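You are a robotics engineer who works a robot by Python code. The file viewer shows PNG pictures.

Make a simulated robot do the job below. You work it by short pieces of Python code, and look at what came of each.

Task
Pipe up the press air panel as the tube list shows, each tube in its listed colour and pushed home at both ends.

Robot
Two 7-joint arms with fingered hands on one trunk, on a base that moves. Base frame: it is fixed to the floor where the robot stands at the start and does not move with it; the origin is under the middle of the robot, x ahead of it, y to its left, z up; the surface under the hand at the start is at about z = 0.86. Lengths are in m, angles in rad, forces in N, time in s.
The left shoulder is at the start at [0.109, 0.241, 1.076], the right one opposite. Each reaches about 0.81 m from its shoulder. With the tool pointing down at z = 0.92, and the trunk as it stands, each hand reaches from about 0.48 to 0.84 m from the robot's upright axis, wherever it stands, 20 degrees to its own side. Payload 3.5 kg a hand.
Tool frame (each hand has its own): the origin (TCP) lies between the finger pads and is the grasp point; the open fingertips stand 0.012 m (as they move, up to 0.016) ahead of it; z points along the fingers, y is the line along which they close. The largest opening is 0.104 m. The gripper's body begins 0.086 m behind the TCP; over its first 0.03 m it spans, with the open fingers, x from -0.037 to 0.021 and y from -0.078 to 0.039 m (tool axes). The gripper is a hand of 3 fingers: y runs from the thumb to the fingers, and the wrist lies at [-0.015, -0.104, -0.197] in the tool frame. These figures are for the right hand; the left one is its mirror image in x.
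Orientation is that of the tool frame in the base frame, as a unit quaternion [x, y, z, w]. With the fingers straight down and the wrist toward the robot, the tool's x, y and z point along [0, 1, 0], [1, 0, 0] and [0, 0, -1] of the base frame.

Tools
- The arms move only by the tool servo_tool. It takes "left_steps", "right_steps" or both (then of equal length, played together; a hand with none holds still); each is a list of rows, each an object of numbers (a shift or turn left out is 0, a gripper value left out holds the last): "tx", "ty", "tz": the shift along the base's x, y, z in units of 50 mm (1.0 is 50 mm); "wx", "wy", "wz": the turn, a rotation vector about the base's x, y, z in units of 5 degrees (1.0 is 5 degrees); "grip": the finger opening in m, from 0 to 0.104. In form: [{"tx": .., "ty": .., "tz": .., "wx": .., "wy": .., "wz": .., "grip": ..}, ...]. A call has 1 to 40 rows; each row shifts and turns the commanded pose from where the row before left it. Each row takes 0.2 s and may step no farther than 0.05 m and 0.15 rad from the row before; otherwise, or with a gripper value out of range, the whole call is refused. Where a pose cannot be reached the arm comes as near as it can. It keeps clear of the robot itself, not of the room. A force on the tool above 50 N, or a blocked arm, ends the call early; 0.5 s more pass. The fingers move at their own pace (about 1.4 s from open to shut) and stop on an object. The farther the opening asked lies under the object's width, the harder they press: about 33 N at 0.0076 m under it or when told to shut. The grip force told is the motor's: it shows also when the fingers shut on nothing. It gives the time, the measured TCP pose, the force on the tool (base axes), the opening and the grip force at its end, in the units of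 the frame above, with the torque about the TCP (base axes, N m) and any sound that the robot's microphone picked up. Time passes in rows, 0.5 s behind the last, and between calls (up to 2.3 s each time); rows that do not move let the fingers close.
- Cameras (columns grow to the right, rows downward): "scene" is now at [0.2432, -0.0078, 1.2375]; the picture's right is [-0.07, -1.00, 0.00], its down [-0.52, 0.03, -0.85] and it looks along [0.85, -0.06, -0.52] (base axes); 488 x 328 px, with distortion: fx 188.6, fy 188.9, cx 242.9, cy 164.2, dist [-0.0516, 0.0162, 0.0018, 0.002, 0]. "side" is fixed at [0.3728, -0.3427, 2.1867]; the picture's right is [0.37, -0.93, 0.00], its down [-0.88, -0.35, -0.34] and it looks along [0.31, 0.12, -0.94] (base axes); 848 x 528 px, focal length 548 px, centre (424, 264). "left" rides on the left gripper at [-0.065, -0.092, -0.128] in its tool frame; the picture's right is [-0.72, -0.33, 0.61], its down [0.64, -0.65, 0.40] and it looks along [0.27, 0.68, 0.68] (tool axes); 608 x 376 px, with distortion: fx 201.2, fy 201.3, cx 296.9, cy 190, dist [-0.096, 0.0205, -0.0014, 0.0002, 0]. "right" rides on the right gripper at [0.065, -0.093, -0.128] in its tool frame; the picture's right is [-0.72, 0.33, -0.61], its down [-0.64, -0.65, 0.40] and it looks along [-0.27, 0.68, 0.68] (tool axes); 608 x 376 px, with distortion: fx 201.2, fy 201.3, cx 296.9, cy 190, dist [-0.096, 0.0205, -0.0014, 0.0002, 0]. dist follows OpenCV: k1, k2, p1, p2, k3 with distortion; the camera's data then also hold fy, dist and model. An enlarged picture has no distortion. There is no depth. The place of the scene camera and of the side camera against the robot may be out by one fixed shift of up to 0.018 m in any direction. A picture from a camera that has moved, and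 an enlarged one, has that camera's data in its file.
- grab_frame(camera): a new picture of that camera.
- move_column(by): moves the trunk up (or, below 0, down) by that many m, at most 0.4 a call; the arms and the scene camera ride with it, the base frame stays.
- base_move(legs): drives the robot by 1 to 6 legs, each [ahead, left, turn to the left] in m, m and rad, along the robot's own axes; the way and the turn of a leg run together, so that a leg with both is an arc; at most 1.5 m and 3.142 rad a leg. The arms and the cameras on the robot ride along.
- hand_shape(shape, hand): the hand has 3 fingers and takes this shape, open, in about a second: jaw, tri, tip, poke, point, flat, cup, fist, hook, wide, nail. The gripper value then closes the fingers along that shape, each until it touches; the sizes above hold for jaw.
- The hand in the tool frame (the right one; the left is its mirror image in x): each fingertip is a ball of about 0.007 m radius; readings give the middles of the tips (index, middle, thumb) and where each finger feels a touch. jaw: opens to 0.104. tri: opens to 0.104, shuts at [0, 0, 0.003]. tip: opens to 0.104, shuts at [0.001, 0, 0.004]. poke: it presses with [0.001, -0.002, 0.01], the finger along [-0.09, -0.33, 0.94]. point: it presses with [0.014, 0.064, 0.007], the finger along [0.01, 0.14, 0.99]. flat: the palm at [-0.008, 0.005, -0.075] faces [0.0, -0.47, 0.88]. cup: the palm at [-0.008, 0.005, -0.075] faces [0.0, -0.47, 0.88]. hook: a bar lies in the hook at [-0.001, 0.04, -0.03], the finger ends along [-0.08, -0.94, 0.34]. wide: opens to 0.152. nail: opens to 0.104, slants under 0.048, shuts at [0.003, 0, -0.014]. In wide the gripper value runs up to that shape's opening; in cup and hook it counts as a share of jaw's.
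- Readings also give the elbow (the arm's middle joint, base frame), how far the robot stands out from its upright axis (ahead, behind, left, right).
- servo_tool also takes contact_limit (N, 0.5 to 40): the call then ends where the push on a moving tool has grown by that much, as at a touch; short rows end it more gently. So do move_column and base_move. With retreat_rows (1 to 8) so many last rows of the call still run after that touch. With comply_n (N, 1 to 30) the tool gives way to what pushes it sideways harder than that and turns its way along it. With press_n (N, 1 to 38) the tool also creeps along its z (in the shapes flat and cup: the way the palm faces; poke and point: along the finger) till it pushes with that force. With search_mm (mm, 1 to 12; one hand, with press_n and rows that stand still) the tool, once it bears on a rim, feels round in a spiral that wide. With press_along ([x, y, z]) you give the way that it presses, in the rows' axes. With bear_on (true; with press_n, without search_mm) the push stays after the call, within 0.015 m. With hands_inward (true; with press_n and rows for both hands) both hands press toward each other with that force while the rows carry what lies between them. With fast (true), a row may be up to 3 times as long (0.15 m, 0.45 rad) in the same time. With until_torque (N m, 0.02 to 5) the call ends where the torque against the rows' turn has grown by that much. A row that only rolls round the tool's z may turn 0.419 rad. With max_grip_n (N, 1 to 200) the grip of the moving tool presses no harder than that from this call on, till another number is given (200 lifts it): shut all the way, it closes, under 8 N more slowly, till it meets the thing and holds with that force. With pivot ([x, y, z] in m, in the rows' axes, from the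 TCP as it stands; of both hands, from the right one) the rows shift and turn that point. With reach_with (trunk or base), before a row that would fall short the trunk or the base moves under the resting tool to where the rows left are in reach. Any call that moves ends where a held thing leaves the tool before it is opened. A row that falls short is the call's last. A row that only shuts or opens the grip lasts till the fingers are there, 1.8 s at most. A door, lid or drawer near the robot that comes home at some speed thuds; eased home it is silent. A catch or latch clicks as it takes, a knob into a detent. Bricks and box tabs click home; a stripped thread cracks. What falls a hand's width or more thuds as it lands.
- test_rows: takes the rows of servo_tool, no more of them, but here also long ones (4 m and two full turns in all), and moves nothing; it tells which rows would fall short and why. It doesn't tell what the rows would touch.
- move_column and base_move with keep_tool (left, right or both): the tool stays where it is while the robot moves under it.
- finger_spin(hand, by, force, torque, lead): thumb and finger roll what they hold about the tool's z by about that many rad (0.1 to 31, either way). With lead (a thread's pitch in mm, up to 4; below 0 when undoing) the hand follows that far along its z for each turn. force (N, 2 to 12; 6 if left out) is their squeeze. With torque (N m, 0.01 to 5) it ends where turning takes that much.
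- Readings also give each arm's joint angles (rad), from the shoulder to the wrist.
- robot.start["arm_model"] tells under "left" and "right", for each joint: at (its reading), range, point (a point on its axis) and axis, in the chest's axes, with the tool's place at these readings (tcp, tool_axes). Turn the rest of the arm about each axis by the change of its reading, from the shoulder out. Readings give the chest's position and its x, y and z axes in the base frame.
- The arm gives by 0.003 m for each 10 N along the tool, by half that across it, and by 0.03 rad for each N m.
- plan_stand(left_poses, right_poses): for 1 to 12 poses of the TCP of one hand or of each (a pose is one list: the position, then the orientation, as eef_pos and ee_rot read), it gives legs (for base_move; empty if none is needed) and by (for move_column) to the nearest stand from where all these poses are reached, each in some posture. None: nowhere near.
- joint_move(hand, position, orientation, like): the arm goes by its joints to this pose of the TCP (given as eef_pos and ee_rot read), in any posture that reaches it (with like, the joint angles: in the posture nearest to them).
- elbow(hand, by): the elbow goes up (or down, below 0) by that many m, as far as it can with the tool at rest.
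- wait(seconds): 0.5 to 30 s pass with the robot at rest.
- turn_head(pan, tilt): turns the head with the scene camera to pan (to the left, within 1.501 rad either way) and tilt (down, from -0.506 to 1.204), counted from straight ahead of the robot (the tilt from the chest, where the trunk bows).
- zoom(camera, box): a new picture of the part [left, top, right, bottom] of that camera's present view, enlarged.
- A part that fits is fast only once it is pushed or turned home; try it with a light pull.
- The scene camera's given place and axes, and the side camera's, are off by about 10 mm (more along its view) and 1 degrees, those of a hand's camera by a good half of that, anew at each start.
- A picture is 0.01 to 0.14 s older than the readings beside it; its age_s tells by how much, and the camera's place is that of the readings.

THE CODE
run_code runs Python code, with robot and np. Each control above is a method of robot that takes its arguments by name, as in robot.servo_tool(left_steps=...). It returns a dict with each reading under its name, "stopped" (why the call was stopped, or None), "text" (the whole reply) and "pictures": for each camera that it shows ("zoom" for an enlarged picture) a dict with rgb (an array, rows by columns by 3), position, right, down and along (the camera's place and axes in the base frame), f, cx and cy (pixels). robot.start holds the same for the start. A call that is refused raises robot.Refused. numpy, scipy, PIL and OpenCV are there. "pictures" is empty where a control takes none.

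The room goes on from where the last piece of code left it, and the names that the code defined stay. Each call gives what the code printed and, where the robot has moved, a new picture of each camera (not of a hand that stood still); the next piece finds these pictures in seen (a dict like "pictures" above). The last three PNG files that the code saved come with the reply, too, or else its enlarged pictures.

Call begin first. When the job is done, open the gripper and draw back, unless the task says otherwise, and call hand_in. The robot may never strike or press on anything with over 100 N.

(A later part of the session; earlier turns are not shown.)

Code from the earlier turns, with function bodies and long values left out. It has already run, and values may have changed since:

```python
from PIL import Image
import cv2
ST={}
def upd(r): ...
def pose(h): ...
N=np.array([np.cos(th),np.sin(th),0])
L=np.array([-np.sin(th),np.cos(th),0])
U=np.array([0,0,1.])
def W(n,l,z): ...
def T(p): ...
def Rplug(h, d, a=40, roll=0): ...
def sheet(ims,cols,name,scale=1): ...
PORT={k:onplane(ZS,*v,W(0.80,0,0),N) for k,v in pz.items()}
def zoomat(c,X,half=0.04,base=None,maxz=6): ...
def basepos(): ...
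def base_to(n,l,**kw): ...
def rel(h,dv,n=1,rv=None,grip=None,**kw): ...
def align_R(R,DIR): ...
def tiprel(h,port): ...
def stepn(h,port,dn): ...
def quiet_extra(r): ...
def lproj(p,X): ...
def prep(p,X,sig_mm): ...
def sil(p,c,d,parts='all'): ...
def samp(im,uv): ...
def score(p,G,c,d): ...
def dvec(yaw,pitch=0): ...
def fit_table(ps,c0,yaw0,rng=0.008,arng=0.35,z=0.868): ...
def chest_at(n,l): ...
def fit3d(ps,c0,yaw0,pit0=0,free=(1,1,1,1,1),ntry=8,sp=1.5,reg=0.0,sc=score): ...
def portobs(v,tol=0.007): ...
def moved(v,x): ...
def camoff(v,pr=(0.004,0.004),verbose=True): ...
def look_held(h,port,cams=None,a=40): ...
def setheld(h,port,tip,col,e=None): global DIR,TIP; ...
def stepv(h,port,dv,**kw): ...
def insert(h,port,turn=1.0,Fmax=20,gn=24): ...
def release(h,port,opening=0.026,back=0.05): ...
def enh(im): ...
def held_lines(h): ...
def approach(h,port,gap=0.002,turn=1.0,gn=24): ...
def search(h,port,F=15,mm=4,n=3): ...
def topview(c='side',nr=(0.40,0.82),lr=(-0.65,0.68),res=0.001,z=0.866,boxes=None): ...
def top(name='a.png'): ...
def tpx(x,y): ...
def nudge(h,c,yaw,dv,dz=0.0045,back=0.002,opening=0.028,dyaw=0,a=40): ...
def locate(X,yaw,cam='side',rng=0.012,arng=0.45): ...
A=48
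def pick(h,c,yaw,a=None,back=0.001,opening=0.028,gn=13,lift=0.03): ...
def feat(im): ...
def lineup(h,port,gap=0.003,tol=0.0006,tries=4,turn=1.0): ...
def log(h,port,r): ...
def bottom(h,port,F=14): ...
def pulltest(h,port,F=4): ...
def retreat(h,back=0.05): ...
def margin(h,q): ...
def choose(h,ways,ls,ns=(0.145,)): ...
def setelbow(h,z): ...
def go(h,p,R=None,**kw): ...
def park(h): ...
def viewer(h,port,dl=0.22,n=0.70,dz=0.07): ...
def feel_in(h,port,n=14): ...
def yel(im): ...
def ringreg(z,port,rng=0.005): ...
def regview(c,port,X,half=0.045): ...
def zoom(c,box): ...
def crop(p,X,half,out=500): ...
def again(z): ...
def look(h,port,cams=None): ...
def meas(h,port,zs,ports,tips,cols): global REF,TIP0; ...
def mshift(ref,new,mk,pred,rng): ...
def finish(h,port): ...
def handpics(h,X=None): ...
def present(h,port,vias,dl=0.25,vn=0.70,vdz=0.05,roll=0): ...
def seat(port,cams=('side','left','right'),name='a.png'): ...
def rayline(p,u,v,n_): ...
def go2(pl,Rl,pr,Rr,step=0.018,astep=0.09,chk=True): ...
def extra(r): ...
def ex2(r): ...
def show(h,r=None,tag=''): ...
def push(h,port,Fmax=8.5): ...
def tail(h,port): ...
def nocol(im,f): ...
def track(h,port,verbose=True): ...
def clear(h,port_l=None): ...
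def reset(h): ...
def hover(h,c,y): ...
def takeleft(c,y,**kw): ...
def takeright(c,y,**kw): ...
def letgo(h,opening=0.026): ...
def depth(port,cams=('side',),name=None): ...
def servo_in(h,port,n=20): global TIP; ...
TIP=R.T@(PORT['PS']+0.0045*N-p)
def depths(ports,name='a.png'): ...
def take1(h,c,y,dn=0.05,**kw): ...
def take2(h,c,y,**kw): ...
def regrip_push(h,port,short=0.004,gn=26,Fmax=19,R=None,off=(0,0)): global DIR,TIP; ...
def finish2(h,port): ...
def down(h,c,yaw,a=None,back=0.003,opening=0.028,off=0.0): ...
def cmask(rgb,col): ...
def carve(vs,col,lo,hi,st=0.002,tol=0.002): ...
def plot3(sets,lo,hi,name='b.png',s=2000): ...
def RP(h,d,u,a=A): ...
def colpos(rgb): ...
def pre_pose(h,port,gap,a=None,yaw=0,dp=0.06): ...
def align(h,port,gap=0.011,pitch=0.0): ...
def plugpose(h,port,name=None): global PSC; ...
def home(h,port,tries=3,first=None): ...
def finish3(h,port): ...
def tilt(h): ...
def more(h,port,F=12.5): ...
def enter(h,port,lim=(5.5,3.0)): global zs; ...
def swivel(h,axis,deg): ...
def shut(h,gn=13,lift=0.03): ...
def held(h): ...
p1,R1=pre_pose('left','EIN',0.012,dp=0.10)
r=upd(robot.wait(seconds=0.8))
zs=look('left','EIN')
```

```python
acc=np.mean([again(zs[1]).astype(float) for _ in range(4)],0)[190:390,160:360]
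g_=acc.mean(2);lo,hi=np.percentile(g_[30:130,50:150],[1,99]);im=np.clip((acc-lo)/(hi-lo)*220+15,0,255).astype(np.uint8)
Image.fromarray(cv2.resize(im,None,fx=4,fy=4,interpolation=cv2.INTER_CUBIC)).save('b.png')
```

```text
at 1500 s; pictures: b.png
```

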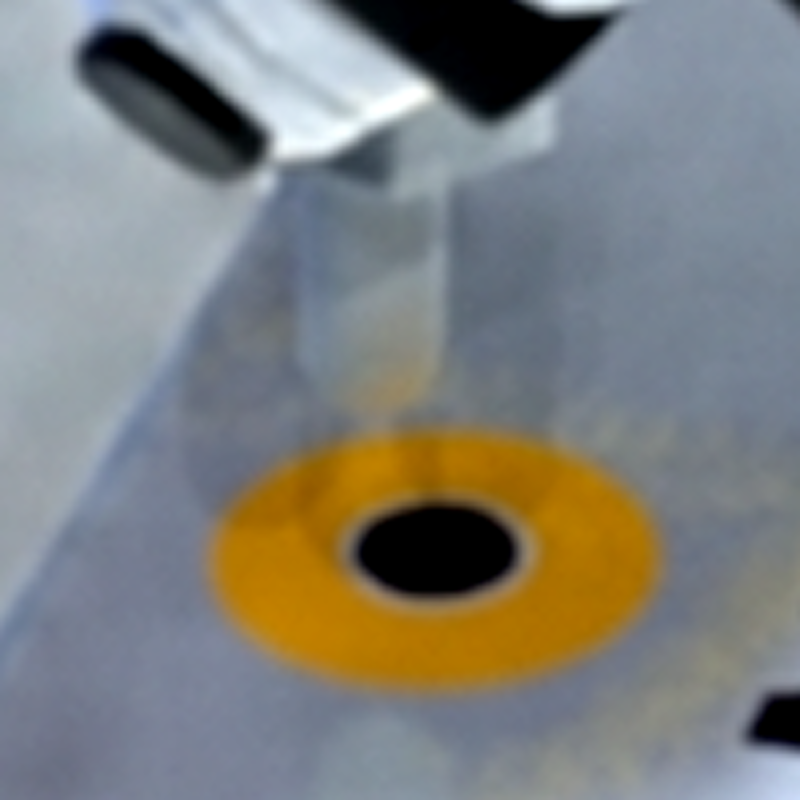

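```python
meas('left','EIN',zs,[(300,173),(269,327),None],[(273,224),(252,284),None],[None,(255,58),(276,168)])
print(enter('left','EIN'))
```

```text
tip-port [-0.0093 -0.0016 -0.0023] len 0.0412 yaw,pitch [-2.2 -1.5] TIP [ 0.0177 -0.0005  0.0241] (array([0.0001, 0.0001]), array([0., 0.]))
   seen [-9.4 -1.7 -2.3] read [-9.3 -1.6 -2.3] 1.0 0.0 Fn 0.7 0.0058
   seen [-1.8  0.5  0.4] read [-2.4  0.6 -0.4] 0.81 0.1 Fn 0.3 0.0058
   seen [-1.7  0.5  0.2] read [-2.3  0.4 -0.3] 0.81 0.0 Fn -0.0 0.0058
   seen [ 0.   0.4 -0.8] read [ 1.1 -0.1 -1.7] 0.77 0.1 Fn 0.8 0.0058
   seen [ 2.2  0.5 -1.3] read [ 1.6  1.1 -0.7] 0.73 0.1 Fn -0.6 0.0058
   seen [ 3.9 -0.4  0.2] read [3.1 1.1 0.7] 0.72 0.0 Fn -3.0 0.0059
   [ 6.  -2.1 -2.1] [-4.7 -0.1 -0.2] 0.0078 13.9  
   [ 8.9  2.5 -0.2] [-2.3  4.4  2.2] 0.007 15.3  
   [ 9.5 -2.6 -0.2] [-2.2 -1.4 -0.8] 0.0075 15.7  
   [11.1 -2.7 -0.5] [-4.3 -0.9 -0.2] 0.0073 15.0  
   [11.2 -2.1  1.1] [-8.1 -0.1  0.6] 0.0074 14.9  
   [11.3 -2.6  0.7] [-11.1   1.2   0.3] 0.0064 15.2  
push short
   seen [12.1 -0.4 -1.8] read [11.3 -2.6  0.7] 0.48 0.8 Fn -11.1 0.0064
open left T [0.7807 0.1105 1.1862] F [-0.4  0.2 -0.2] w 0.0251 gf 0.0   
   short 6.0 yaw 1.9 pitch -1.0 collar off [-1.1  0.5] [0.8, 0.66, 0.73]
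shut left T [0.7648 0.1115 1.1786] F [-2.8  2.  -1.8] w 0.0045 gf 26.0   
level left T [0.7659 0.112  1.1803] F [-4.   2.9 -1.7] w 0.0 gf 25.4   
   [ 8.1  1.9 -1.6] [-10.1   3.   -2.5] 0.0 25.9  
   [ 8.5  2.3 -1.9] [-11.    2.4  -2.9] 0.0 26.1  
   [ 8.8  1.1 -2.6] [-14.9   5.6  -2.1] 0.0 26.2  
   [ 9.   1.5 -2.6] [-18.    3.1  -1.5] 0.0 26.4  
   [ 9.2  2.  -3.4] [-21.1   3.5  -1. ] 0.0 26.3  
no snap
open left T [0.7638 0.1157 1.179 ] F [ 0.  -0.5 -0.4] w 0.0265 gf 0.1   
   short 6.5 yaw 0.8 pitch -2.3 collar off [-0.4  1.3] [0.79, 0.68, 0.73]
shut left T [0.767  0.1095 1.1843] F [-1.2  0.5 -0.2] w 0.0057 gf 11.6   
level left T [0.767  0.1108 1.1843] F [-1.7 -0.1  0.3] w 0.0053 gf 11.1   
   [ 7.  -0.1 -1.4] [-3.4  4.1 -0.1] 0.0068 22.7  
   [ 7.5  2.  -5.7] [-11.1   3.1   1. ] 0.0028 25.8  
no snap
open left T [0.7631 0.1125 1.1826] F [-0.  -0.2  0.1] w 0.0251 gf 0.2   
   short 6.7 yaw 0.6 pitch -2.2 collar off [-0.3  1.2] [0.78, 0.68, 0.74]
shut left T [0.7654 0.1123 1.1807] F [-2.3 -0.1 -1.2] w 0.005 gf 0.0   
level left T [0.7644 0.1121 1.1811] F [-4.7  1.5  0.4] w 0.0 gf 25.5   
   [ 7.2 -0.  -0.1] [-6.1  0.8 -0.9] 0.0 25.7  
   [ 7.4 -0.3 -0. ] [-10.    2.3  -1.8] 0.0 26.3  
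   [ 7.5 -0.2 -0.3] [-14.    2.5  -0.8] 0.0 26.1  
   [ 7.7  0.1 -0.4] [-15.8   0.9  -0.5] 0.0 26.4  
   [ 9.9 -0.1  0.1] [-22.1   2.2  -0.8] 0.0 25.8  
no snap
open left T [0.7595 0.1129 1.1822] F [-0.4 -0.  -0.3] w 0.0264 gf 0.1   
False
at 1545 s; pictures: scene, left, side, c.png, b.png
```

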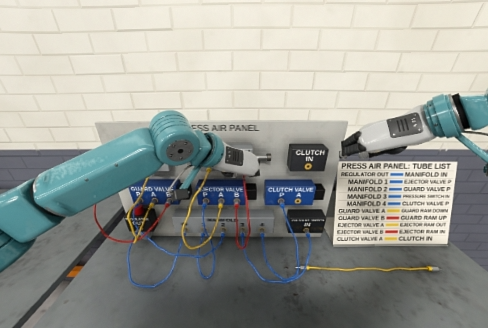

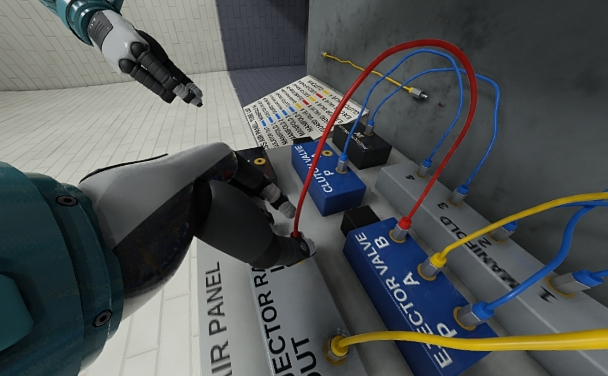

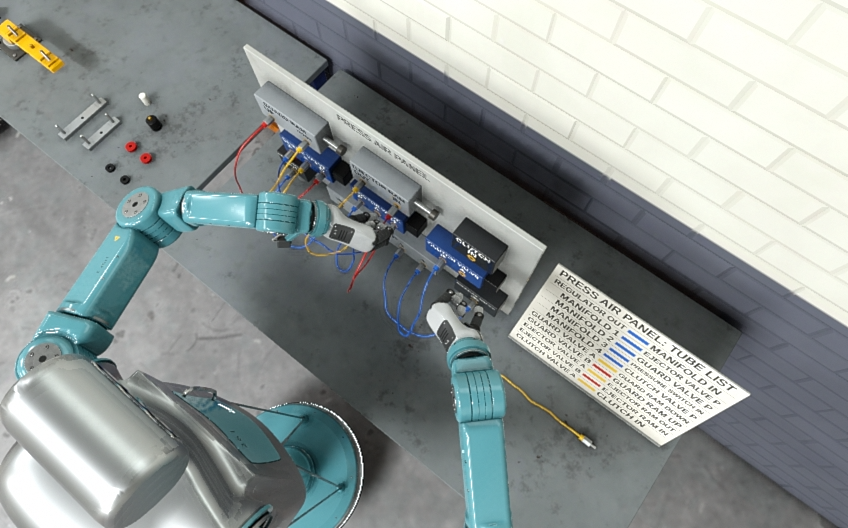

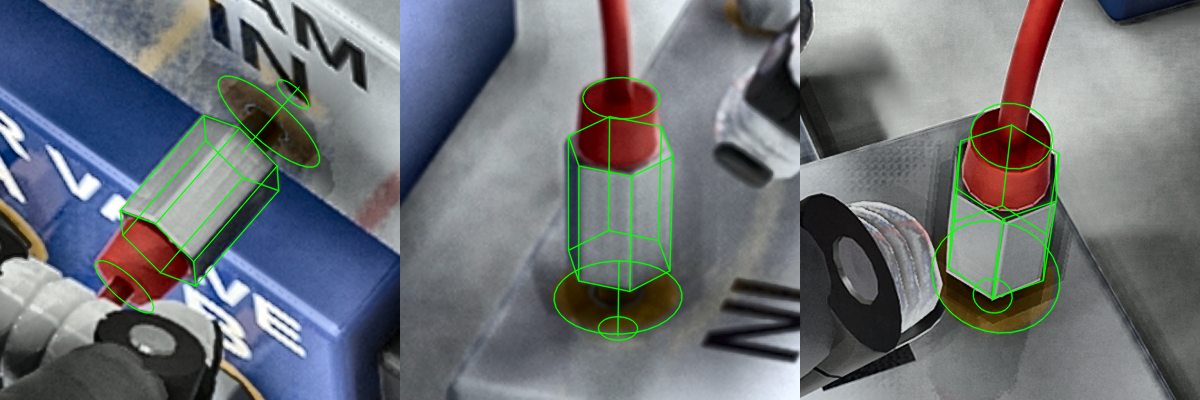

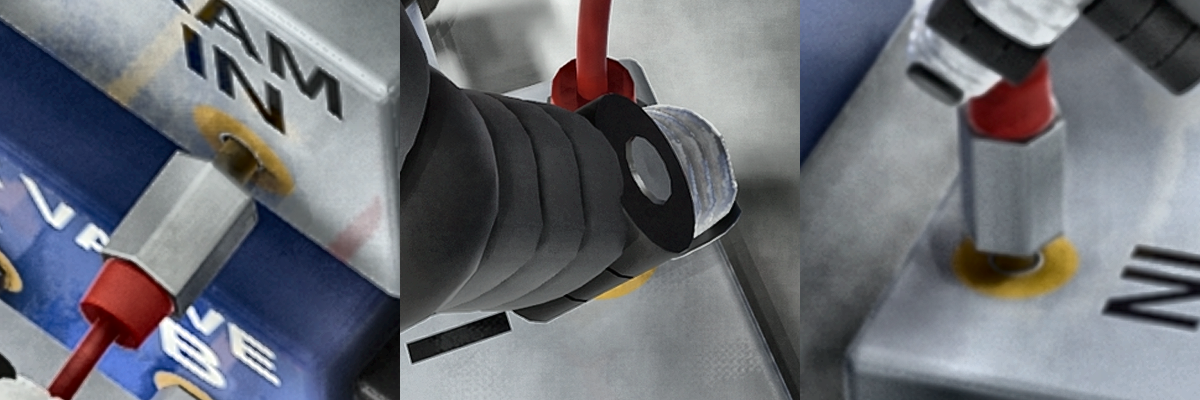

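```python
h,port='left','EIN'
go(h,PORT[port]-0.050*N+0.034*U,Rplug(h,N,A),step=0.01);s,off=plugpose(h,port)
R=Rplug(h,N,A);o=off[0]*L+off[1]*U;g=PORT[port]-(0.024+s)*N+o+0.001*U;p=g-R@np.array([0,0,0.004])
go(h,p-0.006*N,R,step=0.008,grip=0.02);r=rel(h,0.006*N,3);r=upd(robot.wait(seconds=0.5));show(h,r);print(T(p))
X=PORT[port]-0.025*N;zs=[ringreg(crop(zoomat(k,X,0.035),X,0.035,500),port,0.0015 if k=='side' else 0.003) for k in('side','right','left')]
sheet([enh(z['rgb']) for z in zs],3,'a.png')
```

```text
short 7.4 yaw 3.8 pitch -2.3 collar off [-2.2  1.3] [0.73, 0.67, 0.77]
 left T [0.7657 0.1086 1.1856] F [-0.9 -0.2 -0.5] w 0.0178 gf 0.1   
[0.7652 0.1087 1.1859]
at 1548 s; pictures: scene, left, side, a.png
```

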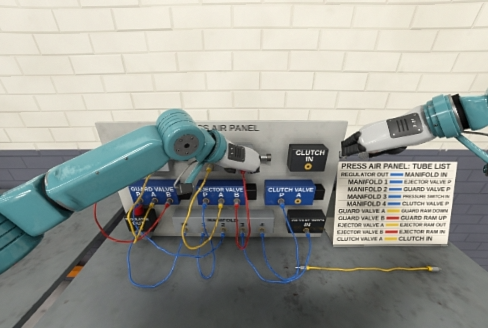

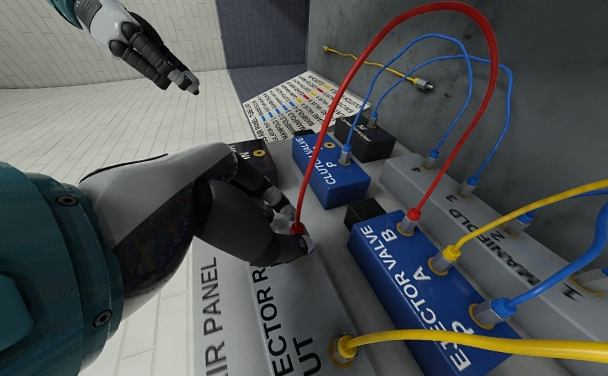

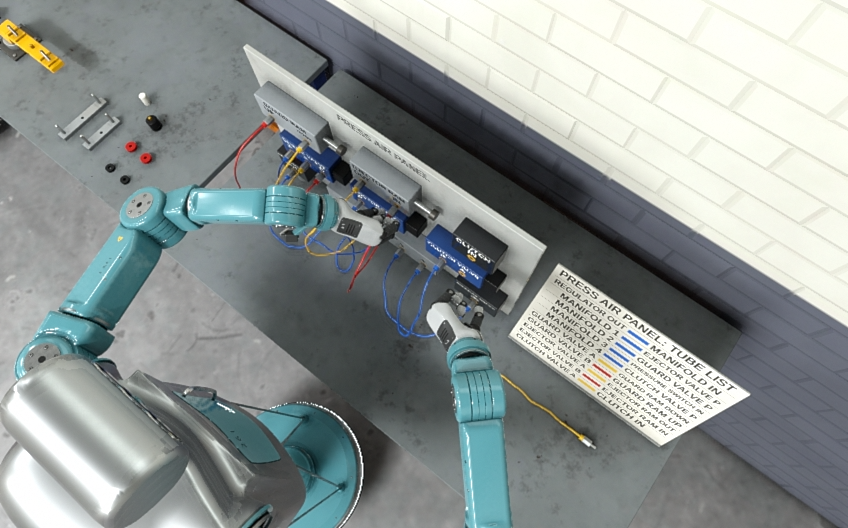

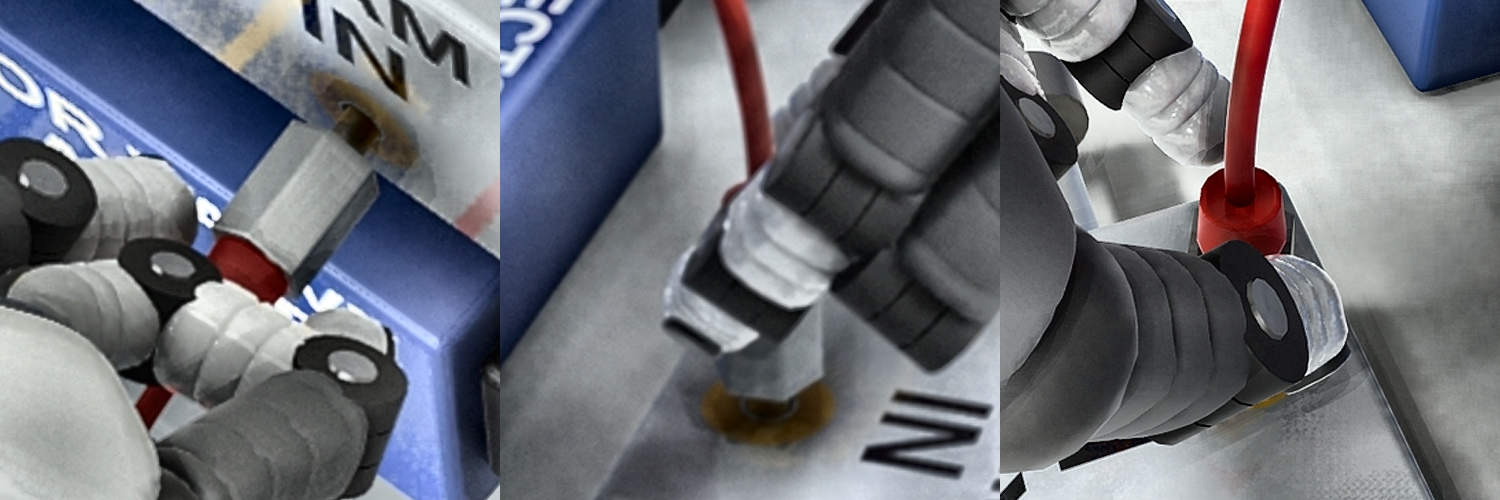

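```python
def sep(h):
    f=np.array(ST[h+'_fingertips']);return f[0,1]-f[2,1]
def collar_push(h,port,s,o,gn=26,Fmax=19):
    global TIP
    z0=pose(h)[0][2]
    r=rel(h,[0,0,0],1,grip=0.0,max_grip_n=14);r=upd(robot.wait(seconds=0.5));show(h,r,'shut');dz=pose(h)[0][2]-z0;print('   sep',round(sep(h),4),'dz',round(dz,4))
    if abs(dz)>0.002 or sep(h)<0.019: return 'miss',dz
    r=rel(h,[0,0,0],1,grip=0.0,max_grip_n=gn)
    if np.linalg.norm(o)>0.0008: r=rel(h,-0.7*o,2);show(h,r,'level')
    p0,R0=pose(h);TIP=R0.T@(PORT[port]+(0.014-s)*N-p0);Fn=T(r[h+'_ft_force'])
    for i in range(14):
        lat=np.sign(Fn[1:])*np.clip(abs(Fn[1:])-0.6,0,3)*0.0004
        r=rel(h,0.002*N+lat[0]*L+lat[1]*U,1);Fn=log(h,port,r);t=tiprel(h,port)
        if 'snap' in r['text']: return 'snap',0
        if sep(h)<0.0175: return 'miss',t[2]
        if r['stopped'] or Fn[0]<-Fmax or t[0]>0.022 or abs(Fn[2])>8 or abs(t[2])>0.005: return 'stuck',t[2]
    return 'stuck',0
res=collar_push(h,port,s,o);print(res)
if res[0]=='snap': tail(h,port)
else: letgo(h)
_=seat(port,name='b.png')
```

```text
shut left T [0.7671 0.1096 1.1859] F [-1.6  1.5 -0.2] w 0.0084 gf 13.4   
   sep 0.0211 dz 0.0003
level left T [0.7648 0.1105 1.186 ] F [-0.2  0.3  0.6] w 0.0069 gf 11.6   
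   [ 8.5 -0.6 -1.6] [-4.2  0.9  0.1] 0.0078 20.7  
   [ 9.1 -1.4 -1.5] [-6.9  0.9  0.7] 0.0077 26.2  
   [ 9.6 -1.6 -1.6] [-8.6  1.2  0.3] 0.0071 25.6  
   [ 8.3 -0.8 -0.1] [-10.3   1.1   0.4] 0.0072 26.1  
   [ 9.  -0.4  0. ] [-14.1   1.3   2.1] 0.0074 26.3  
   [14.9  0.1  0. ] [-10.2  -0.3   1. ] 0.0074 25.6  ['heard: snap']
('snap', 0)
   [15.1  0.2  0.7] [-9.8  0.9  0.8] 0.0074 26.4  
   [15.4 -0.   0.7] [-13.9   2.    1.9] 0.0074 25.8  
   [15.  -0.6  0.4] [-15.2   1.8   0.6] 0.0074 26.2  
open left T [0.7723 0.1111 1.1837] F [-0.5  0.5  0.1] w 0.0284 gf 0.0   
   pull [(-0.3, 2.3), (0.3, 4.7)]  
back left T [0.7475 0.1104 1.2266] F [-0.2 -0.1  0.5] w 0.0258 gf 0.1
at 1566 s; pictures: scene, left, side, b.png
```

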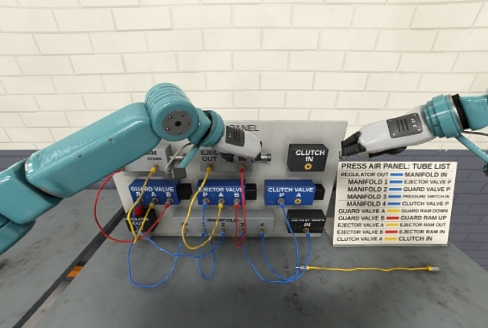

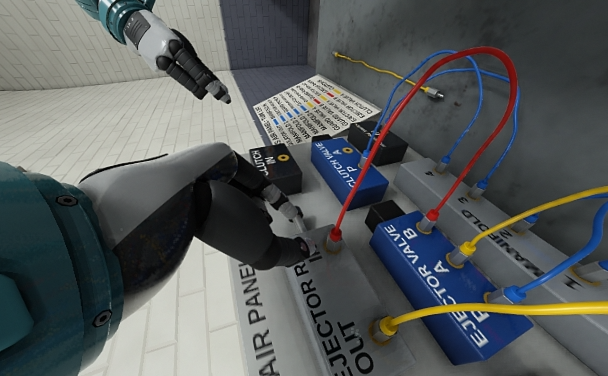

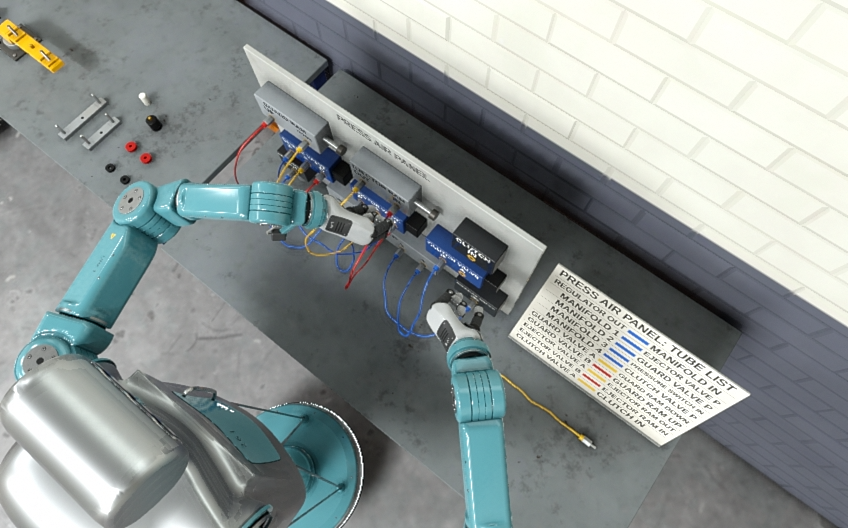

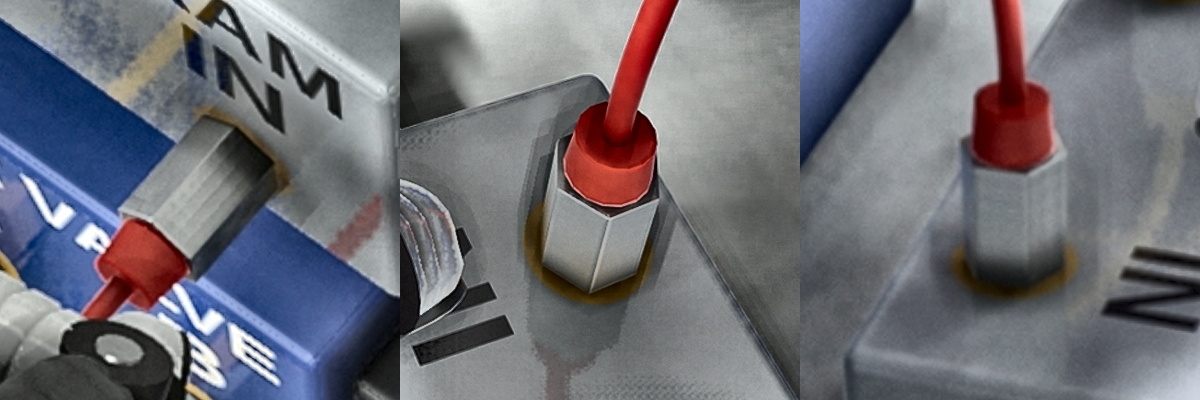

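```python
go('left',W(0.66,0.17,1.28),Rplug('left',N,A),step=0.02)
go('right',W(0.62,-0.19,1.26),Rplug('right',N,A),step=0.02)
base_to(0.05,-0.10)
clear('left');clear('right')
base_to(0.10,-0.33);top()
c,y,im=locate(tpx(1173,113),np.radians(-90),rng=0.008,arng=0.2)
Image.fromarray(im).save('b.png')
```

```text
base (array([ 0.0516, -0.0912]), 0.0020000000000000018) None []
base (array([ 0.0978, -0.3268]), -0.0010000000000000009) None []
plug [ 0.7073 -0.492   0.868 ] -90.5 1.04
at 1583 s; pictures: scene, right, left, side, a.png, b.png
```

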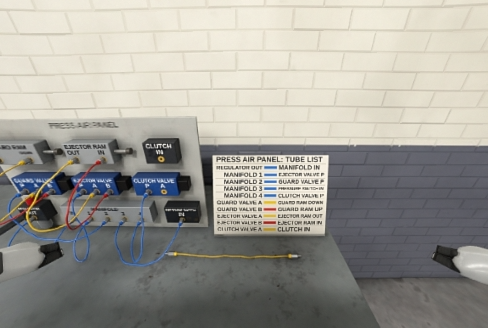

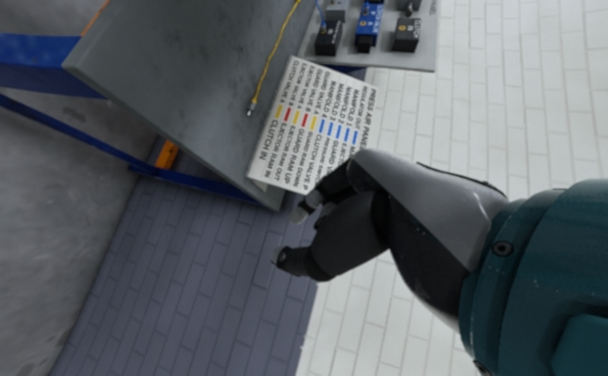

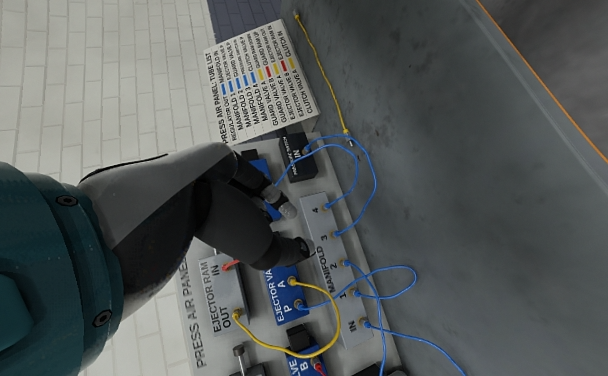

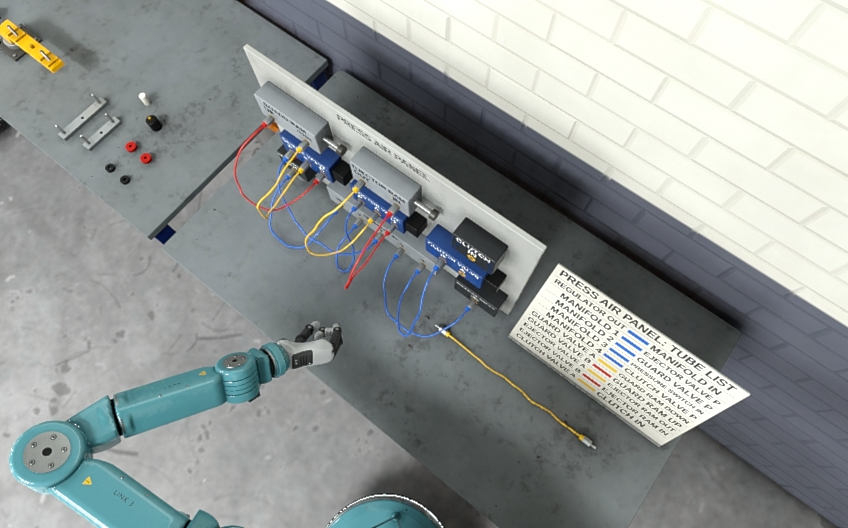

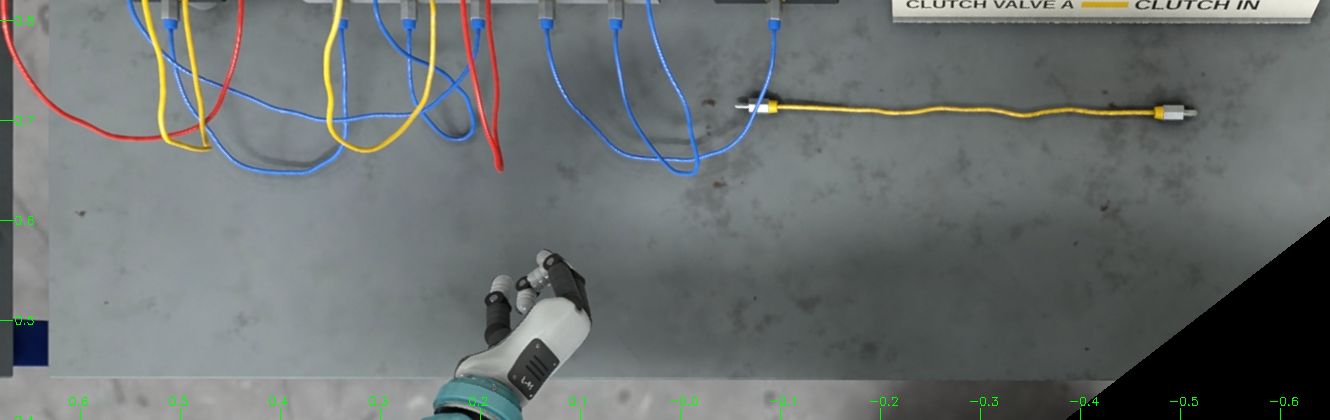

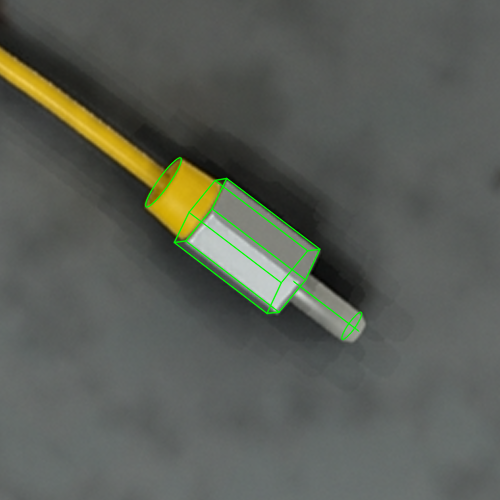

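```python
h='right'
go(h,W(0.58,-0.60,1.02),Rplug(h,0.7*N-L,A),step=0.02)
hover(h,c,y);assert down(h,c,y);assert shut(h,lift=0.02)
go(h,W(0.70,-0.58,0.90),Rplug(h,-L,A),step=0.01);held(h)
go(h,W(0.65,-0.60,0.94),Rplug(h,N-L,A),step=0.012,astep=0.07);held(h);upd(robot.wait(seconds=2));top()
```

```text
down right T [ 0.7066 -0.4878  0.8708] F [ 0.5 -0.3  0.5] w 0.0288 gf 0.2  [' [-, -, [0.0027, -0.0251, 0.0121]]'] 
   aim [ 0.7073 -0.4868  0.8708]
shut right T [ 0.7064 -0.4877  0.8708] F [-1.   0.7  0.8] w 0.0139 gf 5.5   
lift right T [ 0.7064 -0.4881  0.89  ] F [ 0.5  0.1 -0.3] w 0.014 gf 6.1  [' [[0.0002, 0.0078, 0.0041], -, [-0.0007, -0.0073, 0.0024]]']
at 1603 s; pictures: scene, right, side, a.png
```

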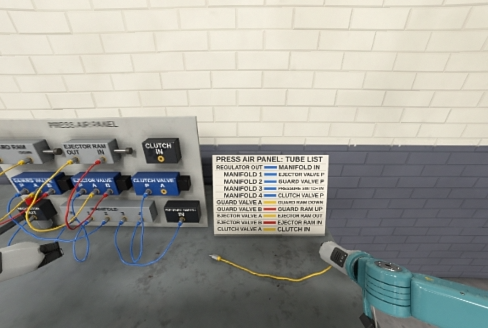

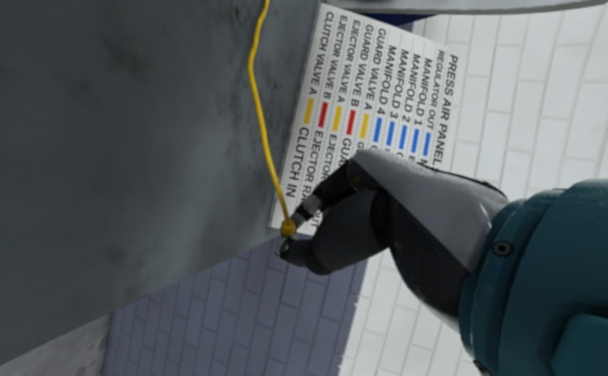

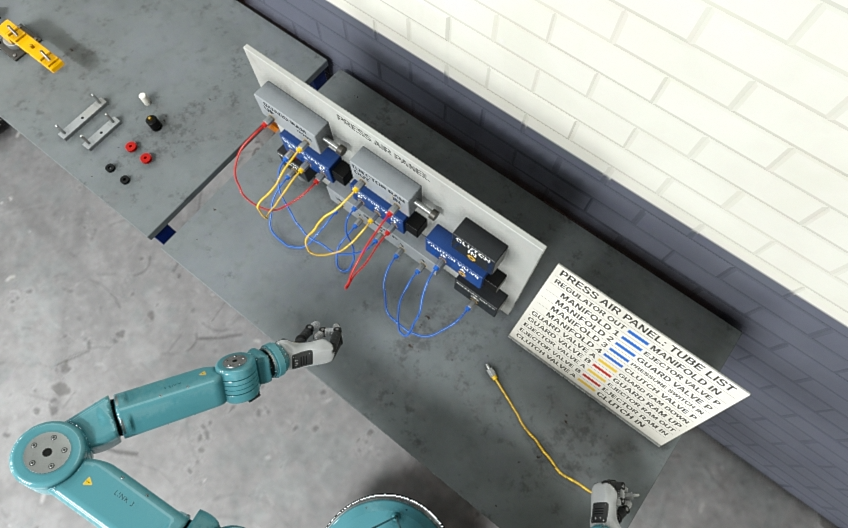

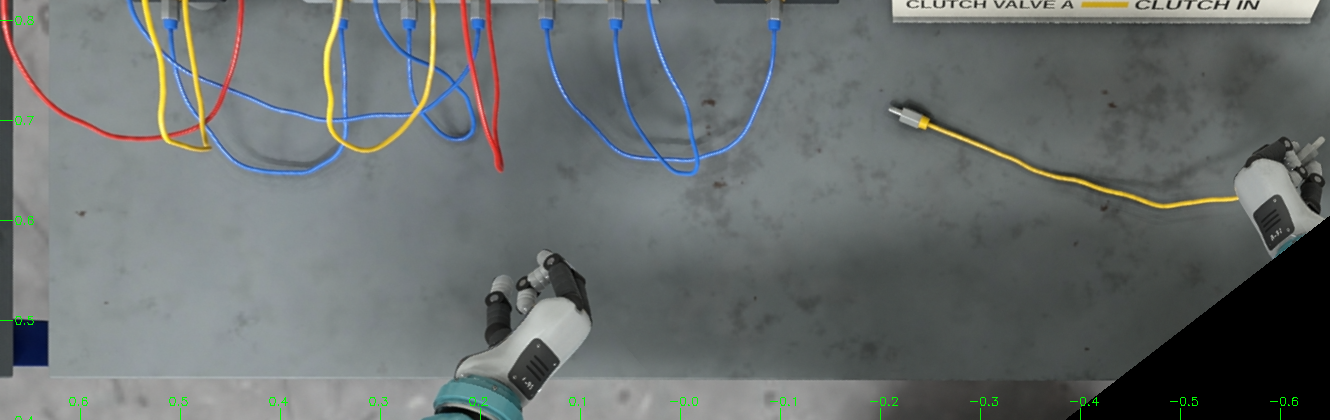

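```python
c2,y2,im2=locate(tpx(911,118),np.radians(68),rng=0.008,arng=0.25);Image.fromarray(im2).save('b.png')
go('left',W(0.57,-0.17,1.05),Rplug('left',N+L,A),step=0.02)
take2('left',c2,y2)
```

```text
plug [ 0.7026 -0.2311  0.868 ] 67.5 1.01
down left T [ 0.7005 -0.236   0.8718] F [-0.4  1.   0.3] w 0.0274 gf 0.1  [' [-, -, [-0.0037, -0.0255, 0.0121]]'] 
   aim [ 0.7006 -0.2359  0.8708]
shut left T [ 0.7002 -0.236   0.8719] F [0.  0.  0.7] w 0.0108 gf 6.8   
lift left T [ 0.7004 -0.2369  0.9005] F [ 0.2  0.6 -0.5] w 0.0123 gf 6.1  [' [[0.0003, 0.0066, 0.004], -, [-0.0007, -0.0094, 0.0029]]'] 
go2 [ 0.663 -0.248  0.986] [ 0.639 -0.588  0.986] F [ 0.  -0.4 -0.1] [ 0.8  0.6 -0.6] w 0.0124 0.0141  
go2 [ 0.629 -0.275  1.068] [ 0.627 -0.567  1.072] F [-0.5  0.5 -1. ] [ 1.3  0.1 -0.3] w 0.0124 0.0146
at 1620 s; pictures: scene, right, left, side, b.png
```

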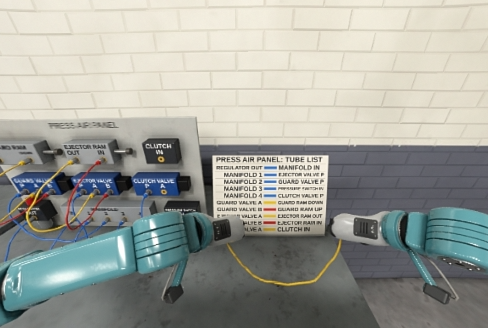

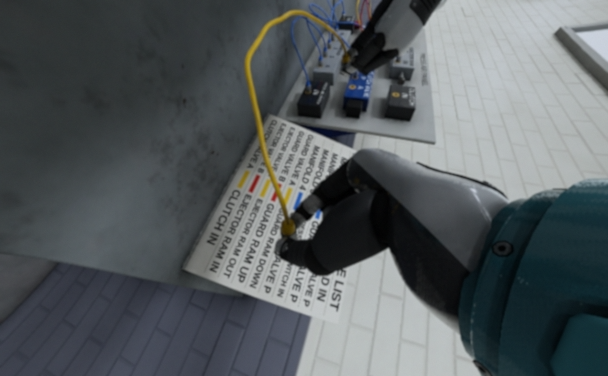

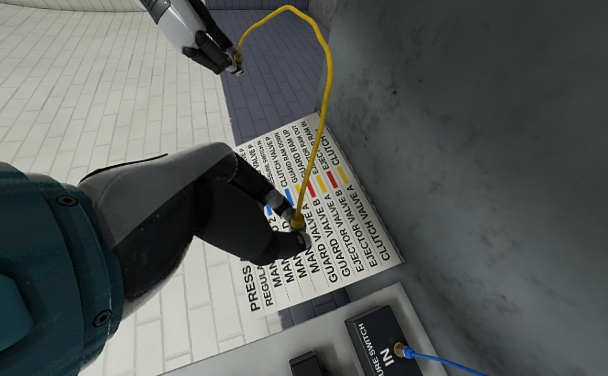

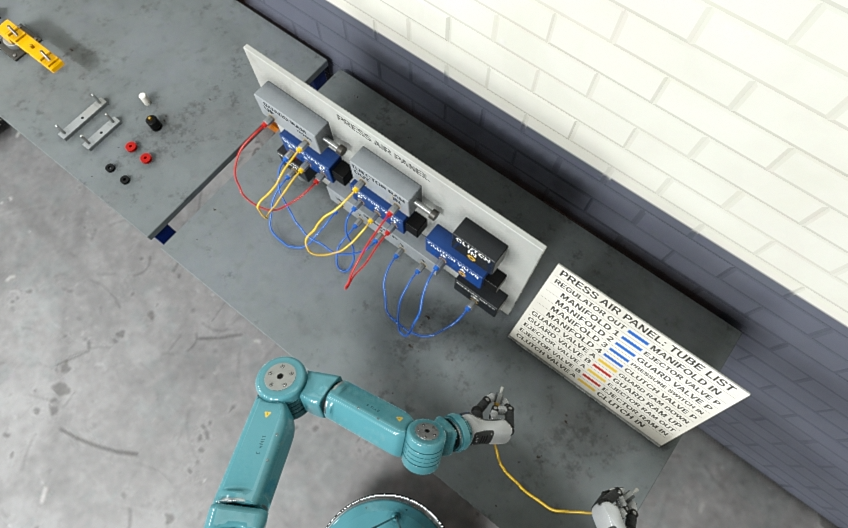

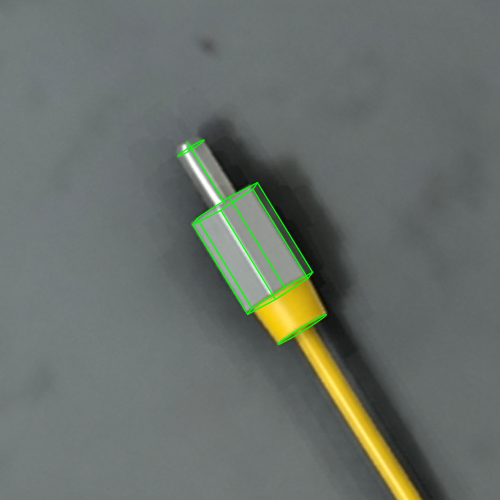

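```python
b=basepos()[0]
go2(W(0.62,b[1]+0.10,1.12),Rplug('left',N,A),W(0.62,b[1]-0.15,1.14),Rplug('right',N,A))
base_to(0.10,-0.16);held('left');held('right')
base_to(0.145,-0.16);held('left');held('right')
p1,R1=pre_pose('left','CA',0.012,dp=0.06)
go2(p1-0.02*N+0.005*U,R1,W(0.69,-0.29,1.125),Rplug('right',N,A),step=0.01)
go('left',p1,R1,step=0.006);r=upd(robot.wait(seconds=1.5));show('left',r);zs=look('left','CA')
```

```text
go2 [ 0.62  -0.226  1.121] [ 0.622 -0.475  1.14 ] F [-0.   0.4 -0.8] [-1.3  0.3 -0.4] w 0.0124 0.0151  
base (array([ 0.1022, -0.1655]), 0.0) None []
base (array([ 0.1413, -0.1621]), 0.0) None []
go2 [ 0.738 -0.061  1.07 ] [ 0.689 -0.291  1.126] F [ 0.3 -0.  -0.5] [ 1.   0.3 -0.3] w 0.0123 0.0142  
 left T [ 0.7608 -0.0597  1.0642] F [ 0.5 -0.7 -0.8] w 0.0123 gf 6.1
at 1630 s; pictures: scene, right, left, side, a.png
```

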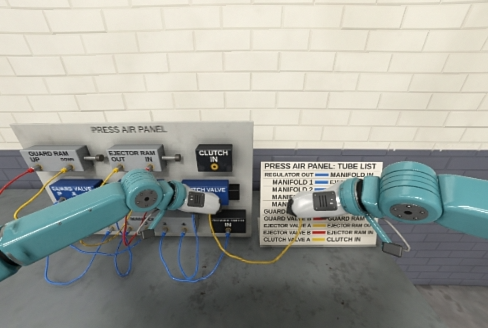

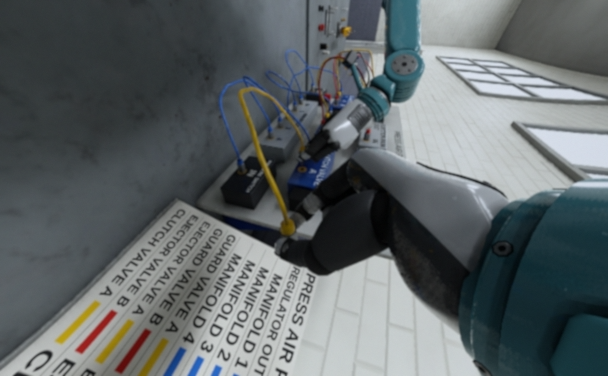

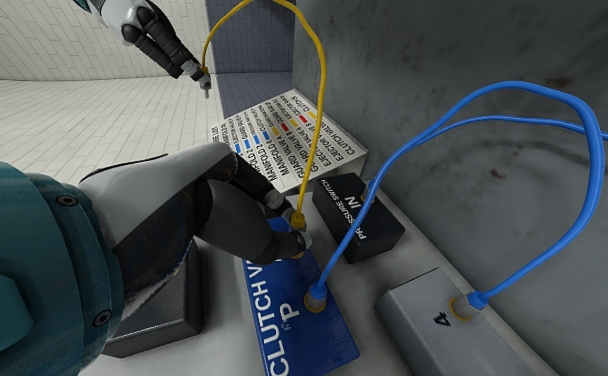

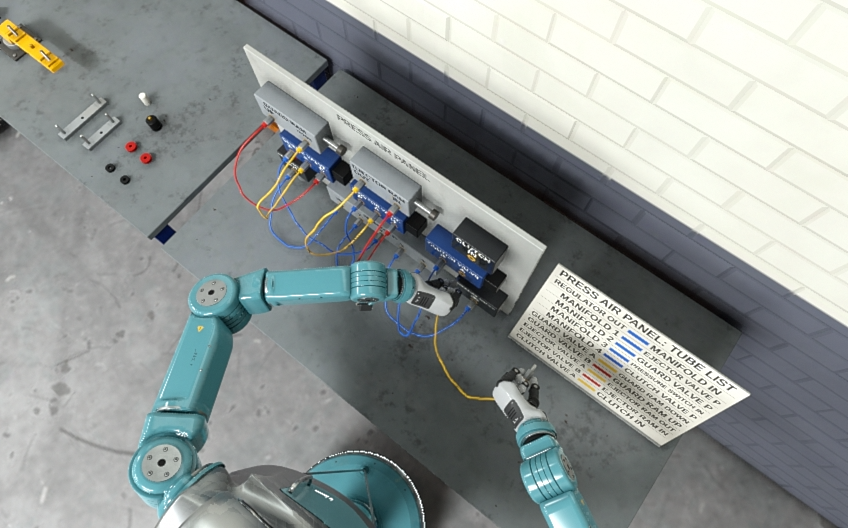

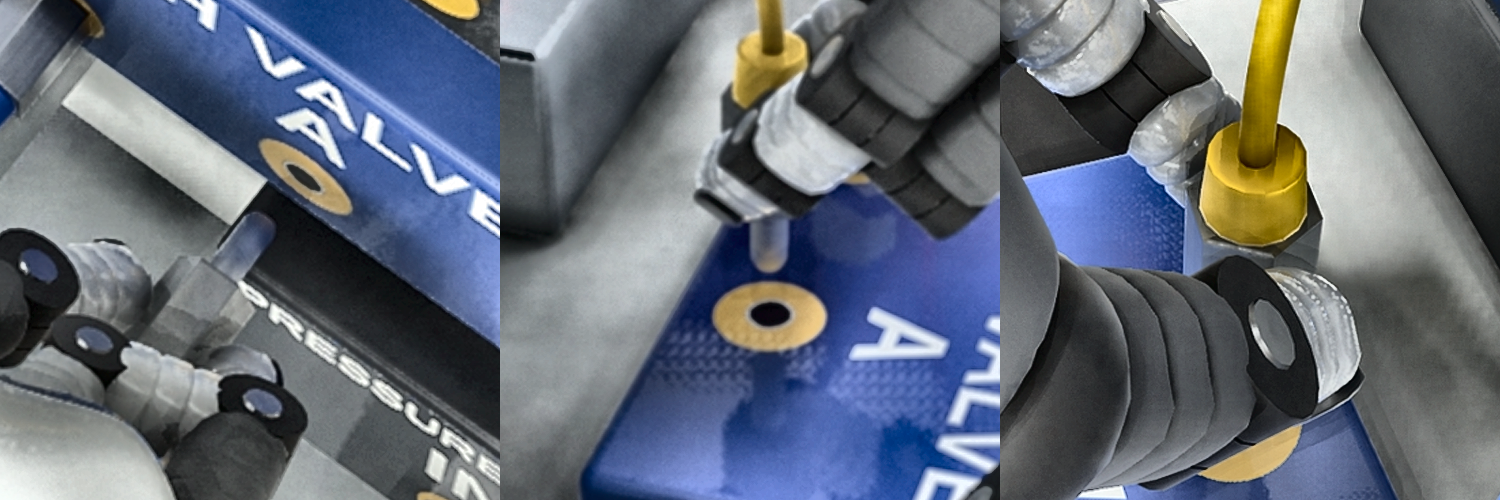

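```python
def home(h,port,tries=4,first=None):
    bias=0.0008
    for k in range(tries):
        R=Rplug(h,N,A);go(h,PORT[port]-0.050*N+0.034*U,R,step=0.01);s,off=plugpose(h,port,'c.png')
        if np.mean(PSC)<0.4 or s>0.0085: print('doubtful');return False
        o=np.clip(off[0],-.004,.004)*L+np.clip(off[1],-.004,.004)*U;p=PORT[port]-(0.024+max(s,0.0005))*N+o+bias*U-R@np.array([0,0,0.004])
        go(h,p-0.006*N,R,step=0.008,grip=0.021);r=rel(h,0.006*N,3);r=upd(robot.wait(seconds=0.5));print('   at',((T(pose(h)[0]-p))*1e3).round(1))
        res,dz=collar_push(h,port,s,o,Fmax=19 if s>0.0008 else 12);print('  ',res,dz)
        if res=='snap' or (res=='stuck' and s<0.0008): return True
        if abs(dz)>0.0015: bias-=np.sign(dz)*0.0012
        letgo(h);rel(h,-0.012*N+0.004*U,2)
    return False
meas('left','CA',zs,[(305,177),(269,315),None],[(263,220),(269,264),None],[None,(272,47),(258,158)])
print(enter('left','CA'))
```

```text
tip-port [-0.0102  0.0009 -0.0003] len 0.0416 yaw,pitch [-0.5 -0.3] TIP [ 0.0178 -0.0011  0.0223] (array([0.0002, 0.0002]), array([0.0003, 0.0003]))
   seen [-10.3   0.8  -0.2] read [-10.2   0.9  -0.3] 1.0 0.0 Fn 0.5 0.0123
   seen [-2.4  0.9 -0.8] read [-1.6  2.4 -0.5] 0.77 0.0 Fn -0.6 0.0123
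   seen [-1.2  0.6 -0.7] read [-2.1  0.8 -0.5] 0.76 0.1 Fn -0.2 0.0123
   seen [-2.3 -0.1  0.9] read [-2.7  1.4  1.9] 0.78 0.1 Fn -0.6 0.0123
   seen [-1.5 -0.   0. ] read [-1.9  1.4 -1.3] 0.76 0.1 Fn 0.4 0.0123
   seen [-0.   0.2 -0.4] read [-0.2  1.5  0.4] 0.75 0.0 Fn 1.0 0.0123
   seen [ 1.9  0.  -0.2] read [ 1.2  1.3 -0.2] 0.72 0.1 Fn 0.1 0.0123
   seen [ 3.6 -0.3 -0.1] read [ 2.7  0.7 -0.1] 0.71 0.1 Fn -1.7 0.0124
   [ 6.4 -1.   0.7] [-3.9 -0.2 -0.7] 0.0123 14.8  
   [ 8.8 -0.1  0.2] [-4.6  0.1  0.5] 0.011 14.9  
   [10.1  0.6 -0.4] [-6.3  0.1  1. ] 0.011 15.3  
   [10.7  0.6 -1.1] [-8.4 -0.1  0.2] 0.0111 14.9  
   [11.8  0.4  1. ] [-10.8   1.2  -0.5] 0.0111 15.2  
push short
   [12.   0.6  0.8] [-11.3   0.4   0.4] 0.0111 15.1  
   seen [12.7 -0.9  1.1] read [12.   0.6  0.8] 0.43 0.1 Fn -11.3 0.0111
open left T [ 0.7802 -0.0605  1.0651] F [ 0.2 -0.3  0.2] w 0.0244 gf 0.0   
   short 5.0 yaw 0.8 pitch 0.1 collar off [-0.4 -0.1] [0.66, 0.66, 0.65]
   at [-0.1 -0.6  0.5]
shut left T [ 0.7673 -0.061   1.0649] F [1.6 0.1 0.6] w 0.0093 gf 14.4   
   sep 0.019 dz -0.0002
   [ 8.  -0.5 -1.1] [-8.1  1.2 -0.4] 0.006 26.0  
   miss -0.0010797565780980012
open left T [ 0.7642 -0.0589  1.0651] F [ 0.2 -0.3  0.7] w 0.0258 gf 0.1   
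   short 5.2 yaw 2.7 pitch -0.1 collar off [-1.5  0.1] [0.68, 0.67, 0.71]
   at [-1.2 -2.  -2.4]
shut left T [ 0.7675 -0.0623  1.0633] F [-1.3  0.1  0.9] w 0.0031 gf 9.2   
   sep 0.0198 dz 0.001
level left T [ 0.766  -0.0627  1.0592] F [-2.8  1.8 -1. ] w 0.0001 gf 26.0   
   [ 8.8  1.4 -1.4] [-4.  -0.2 -0.1] 0.0001 25.7  
   miss -0.0014134139400903134
open left T [ 0.7683 -0.0621  1.0621] F [-0.9  0.1  0.1] w 0.0246 gf 0.1   
   short 5.6 yaw 1.9 pitch -1.5 collar off [-1.1  0.8] [0.72, 0.67, 0.73]
   at [ 1.9 -2.   2.3]
shut left T [ 0.768  -0.0624  1.068 ] F [-1.9  2.   0.5] w 0.0067 gf 6.3   
   sep 0.0222 dz 0.0002
level left T [ 0.7665 -0.0614  1.0663] F [-2.5  1.3  0.8] w 0.0048 gf 19.5   
   [10.3 -0.8  5.1] [-11.1   2.   11.6] 0.0046 23.5  
   miss 0.0050612664201594715
open left T [ 0.7639 -0.0595  1.0663] F [-0.4 -0.2  0. ] w 0.0277 gf 0.1   
False
at 1670 s; pictures: scene, left, side, c.png, b.png
```

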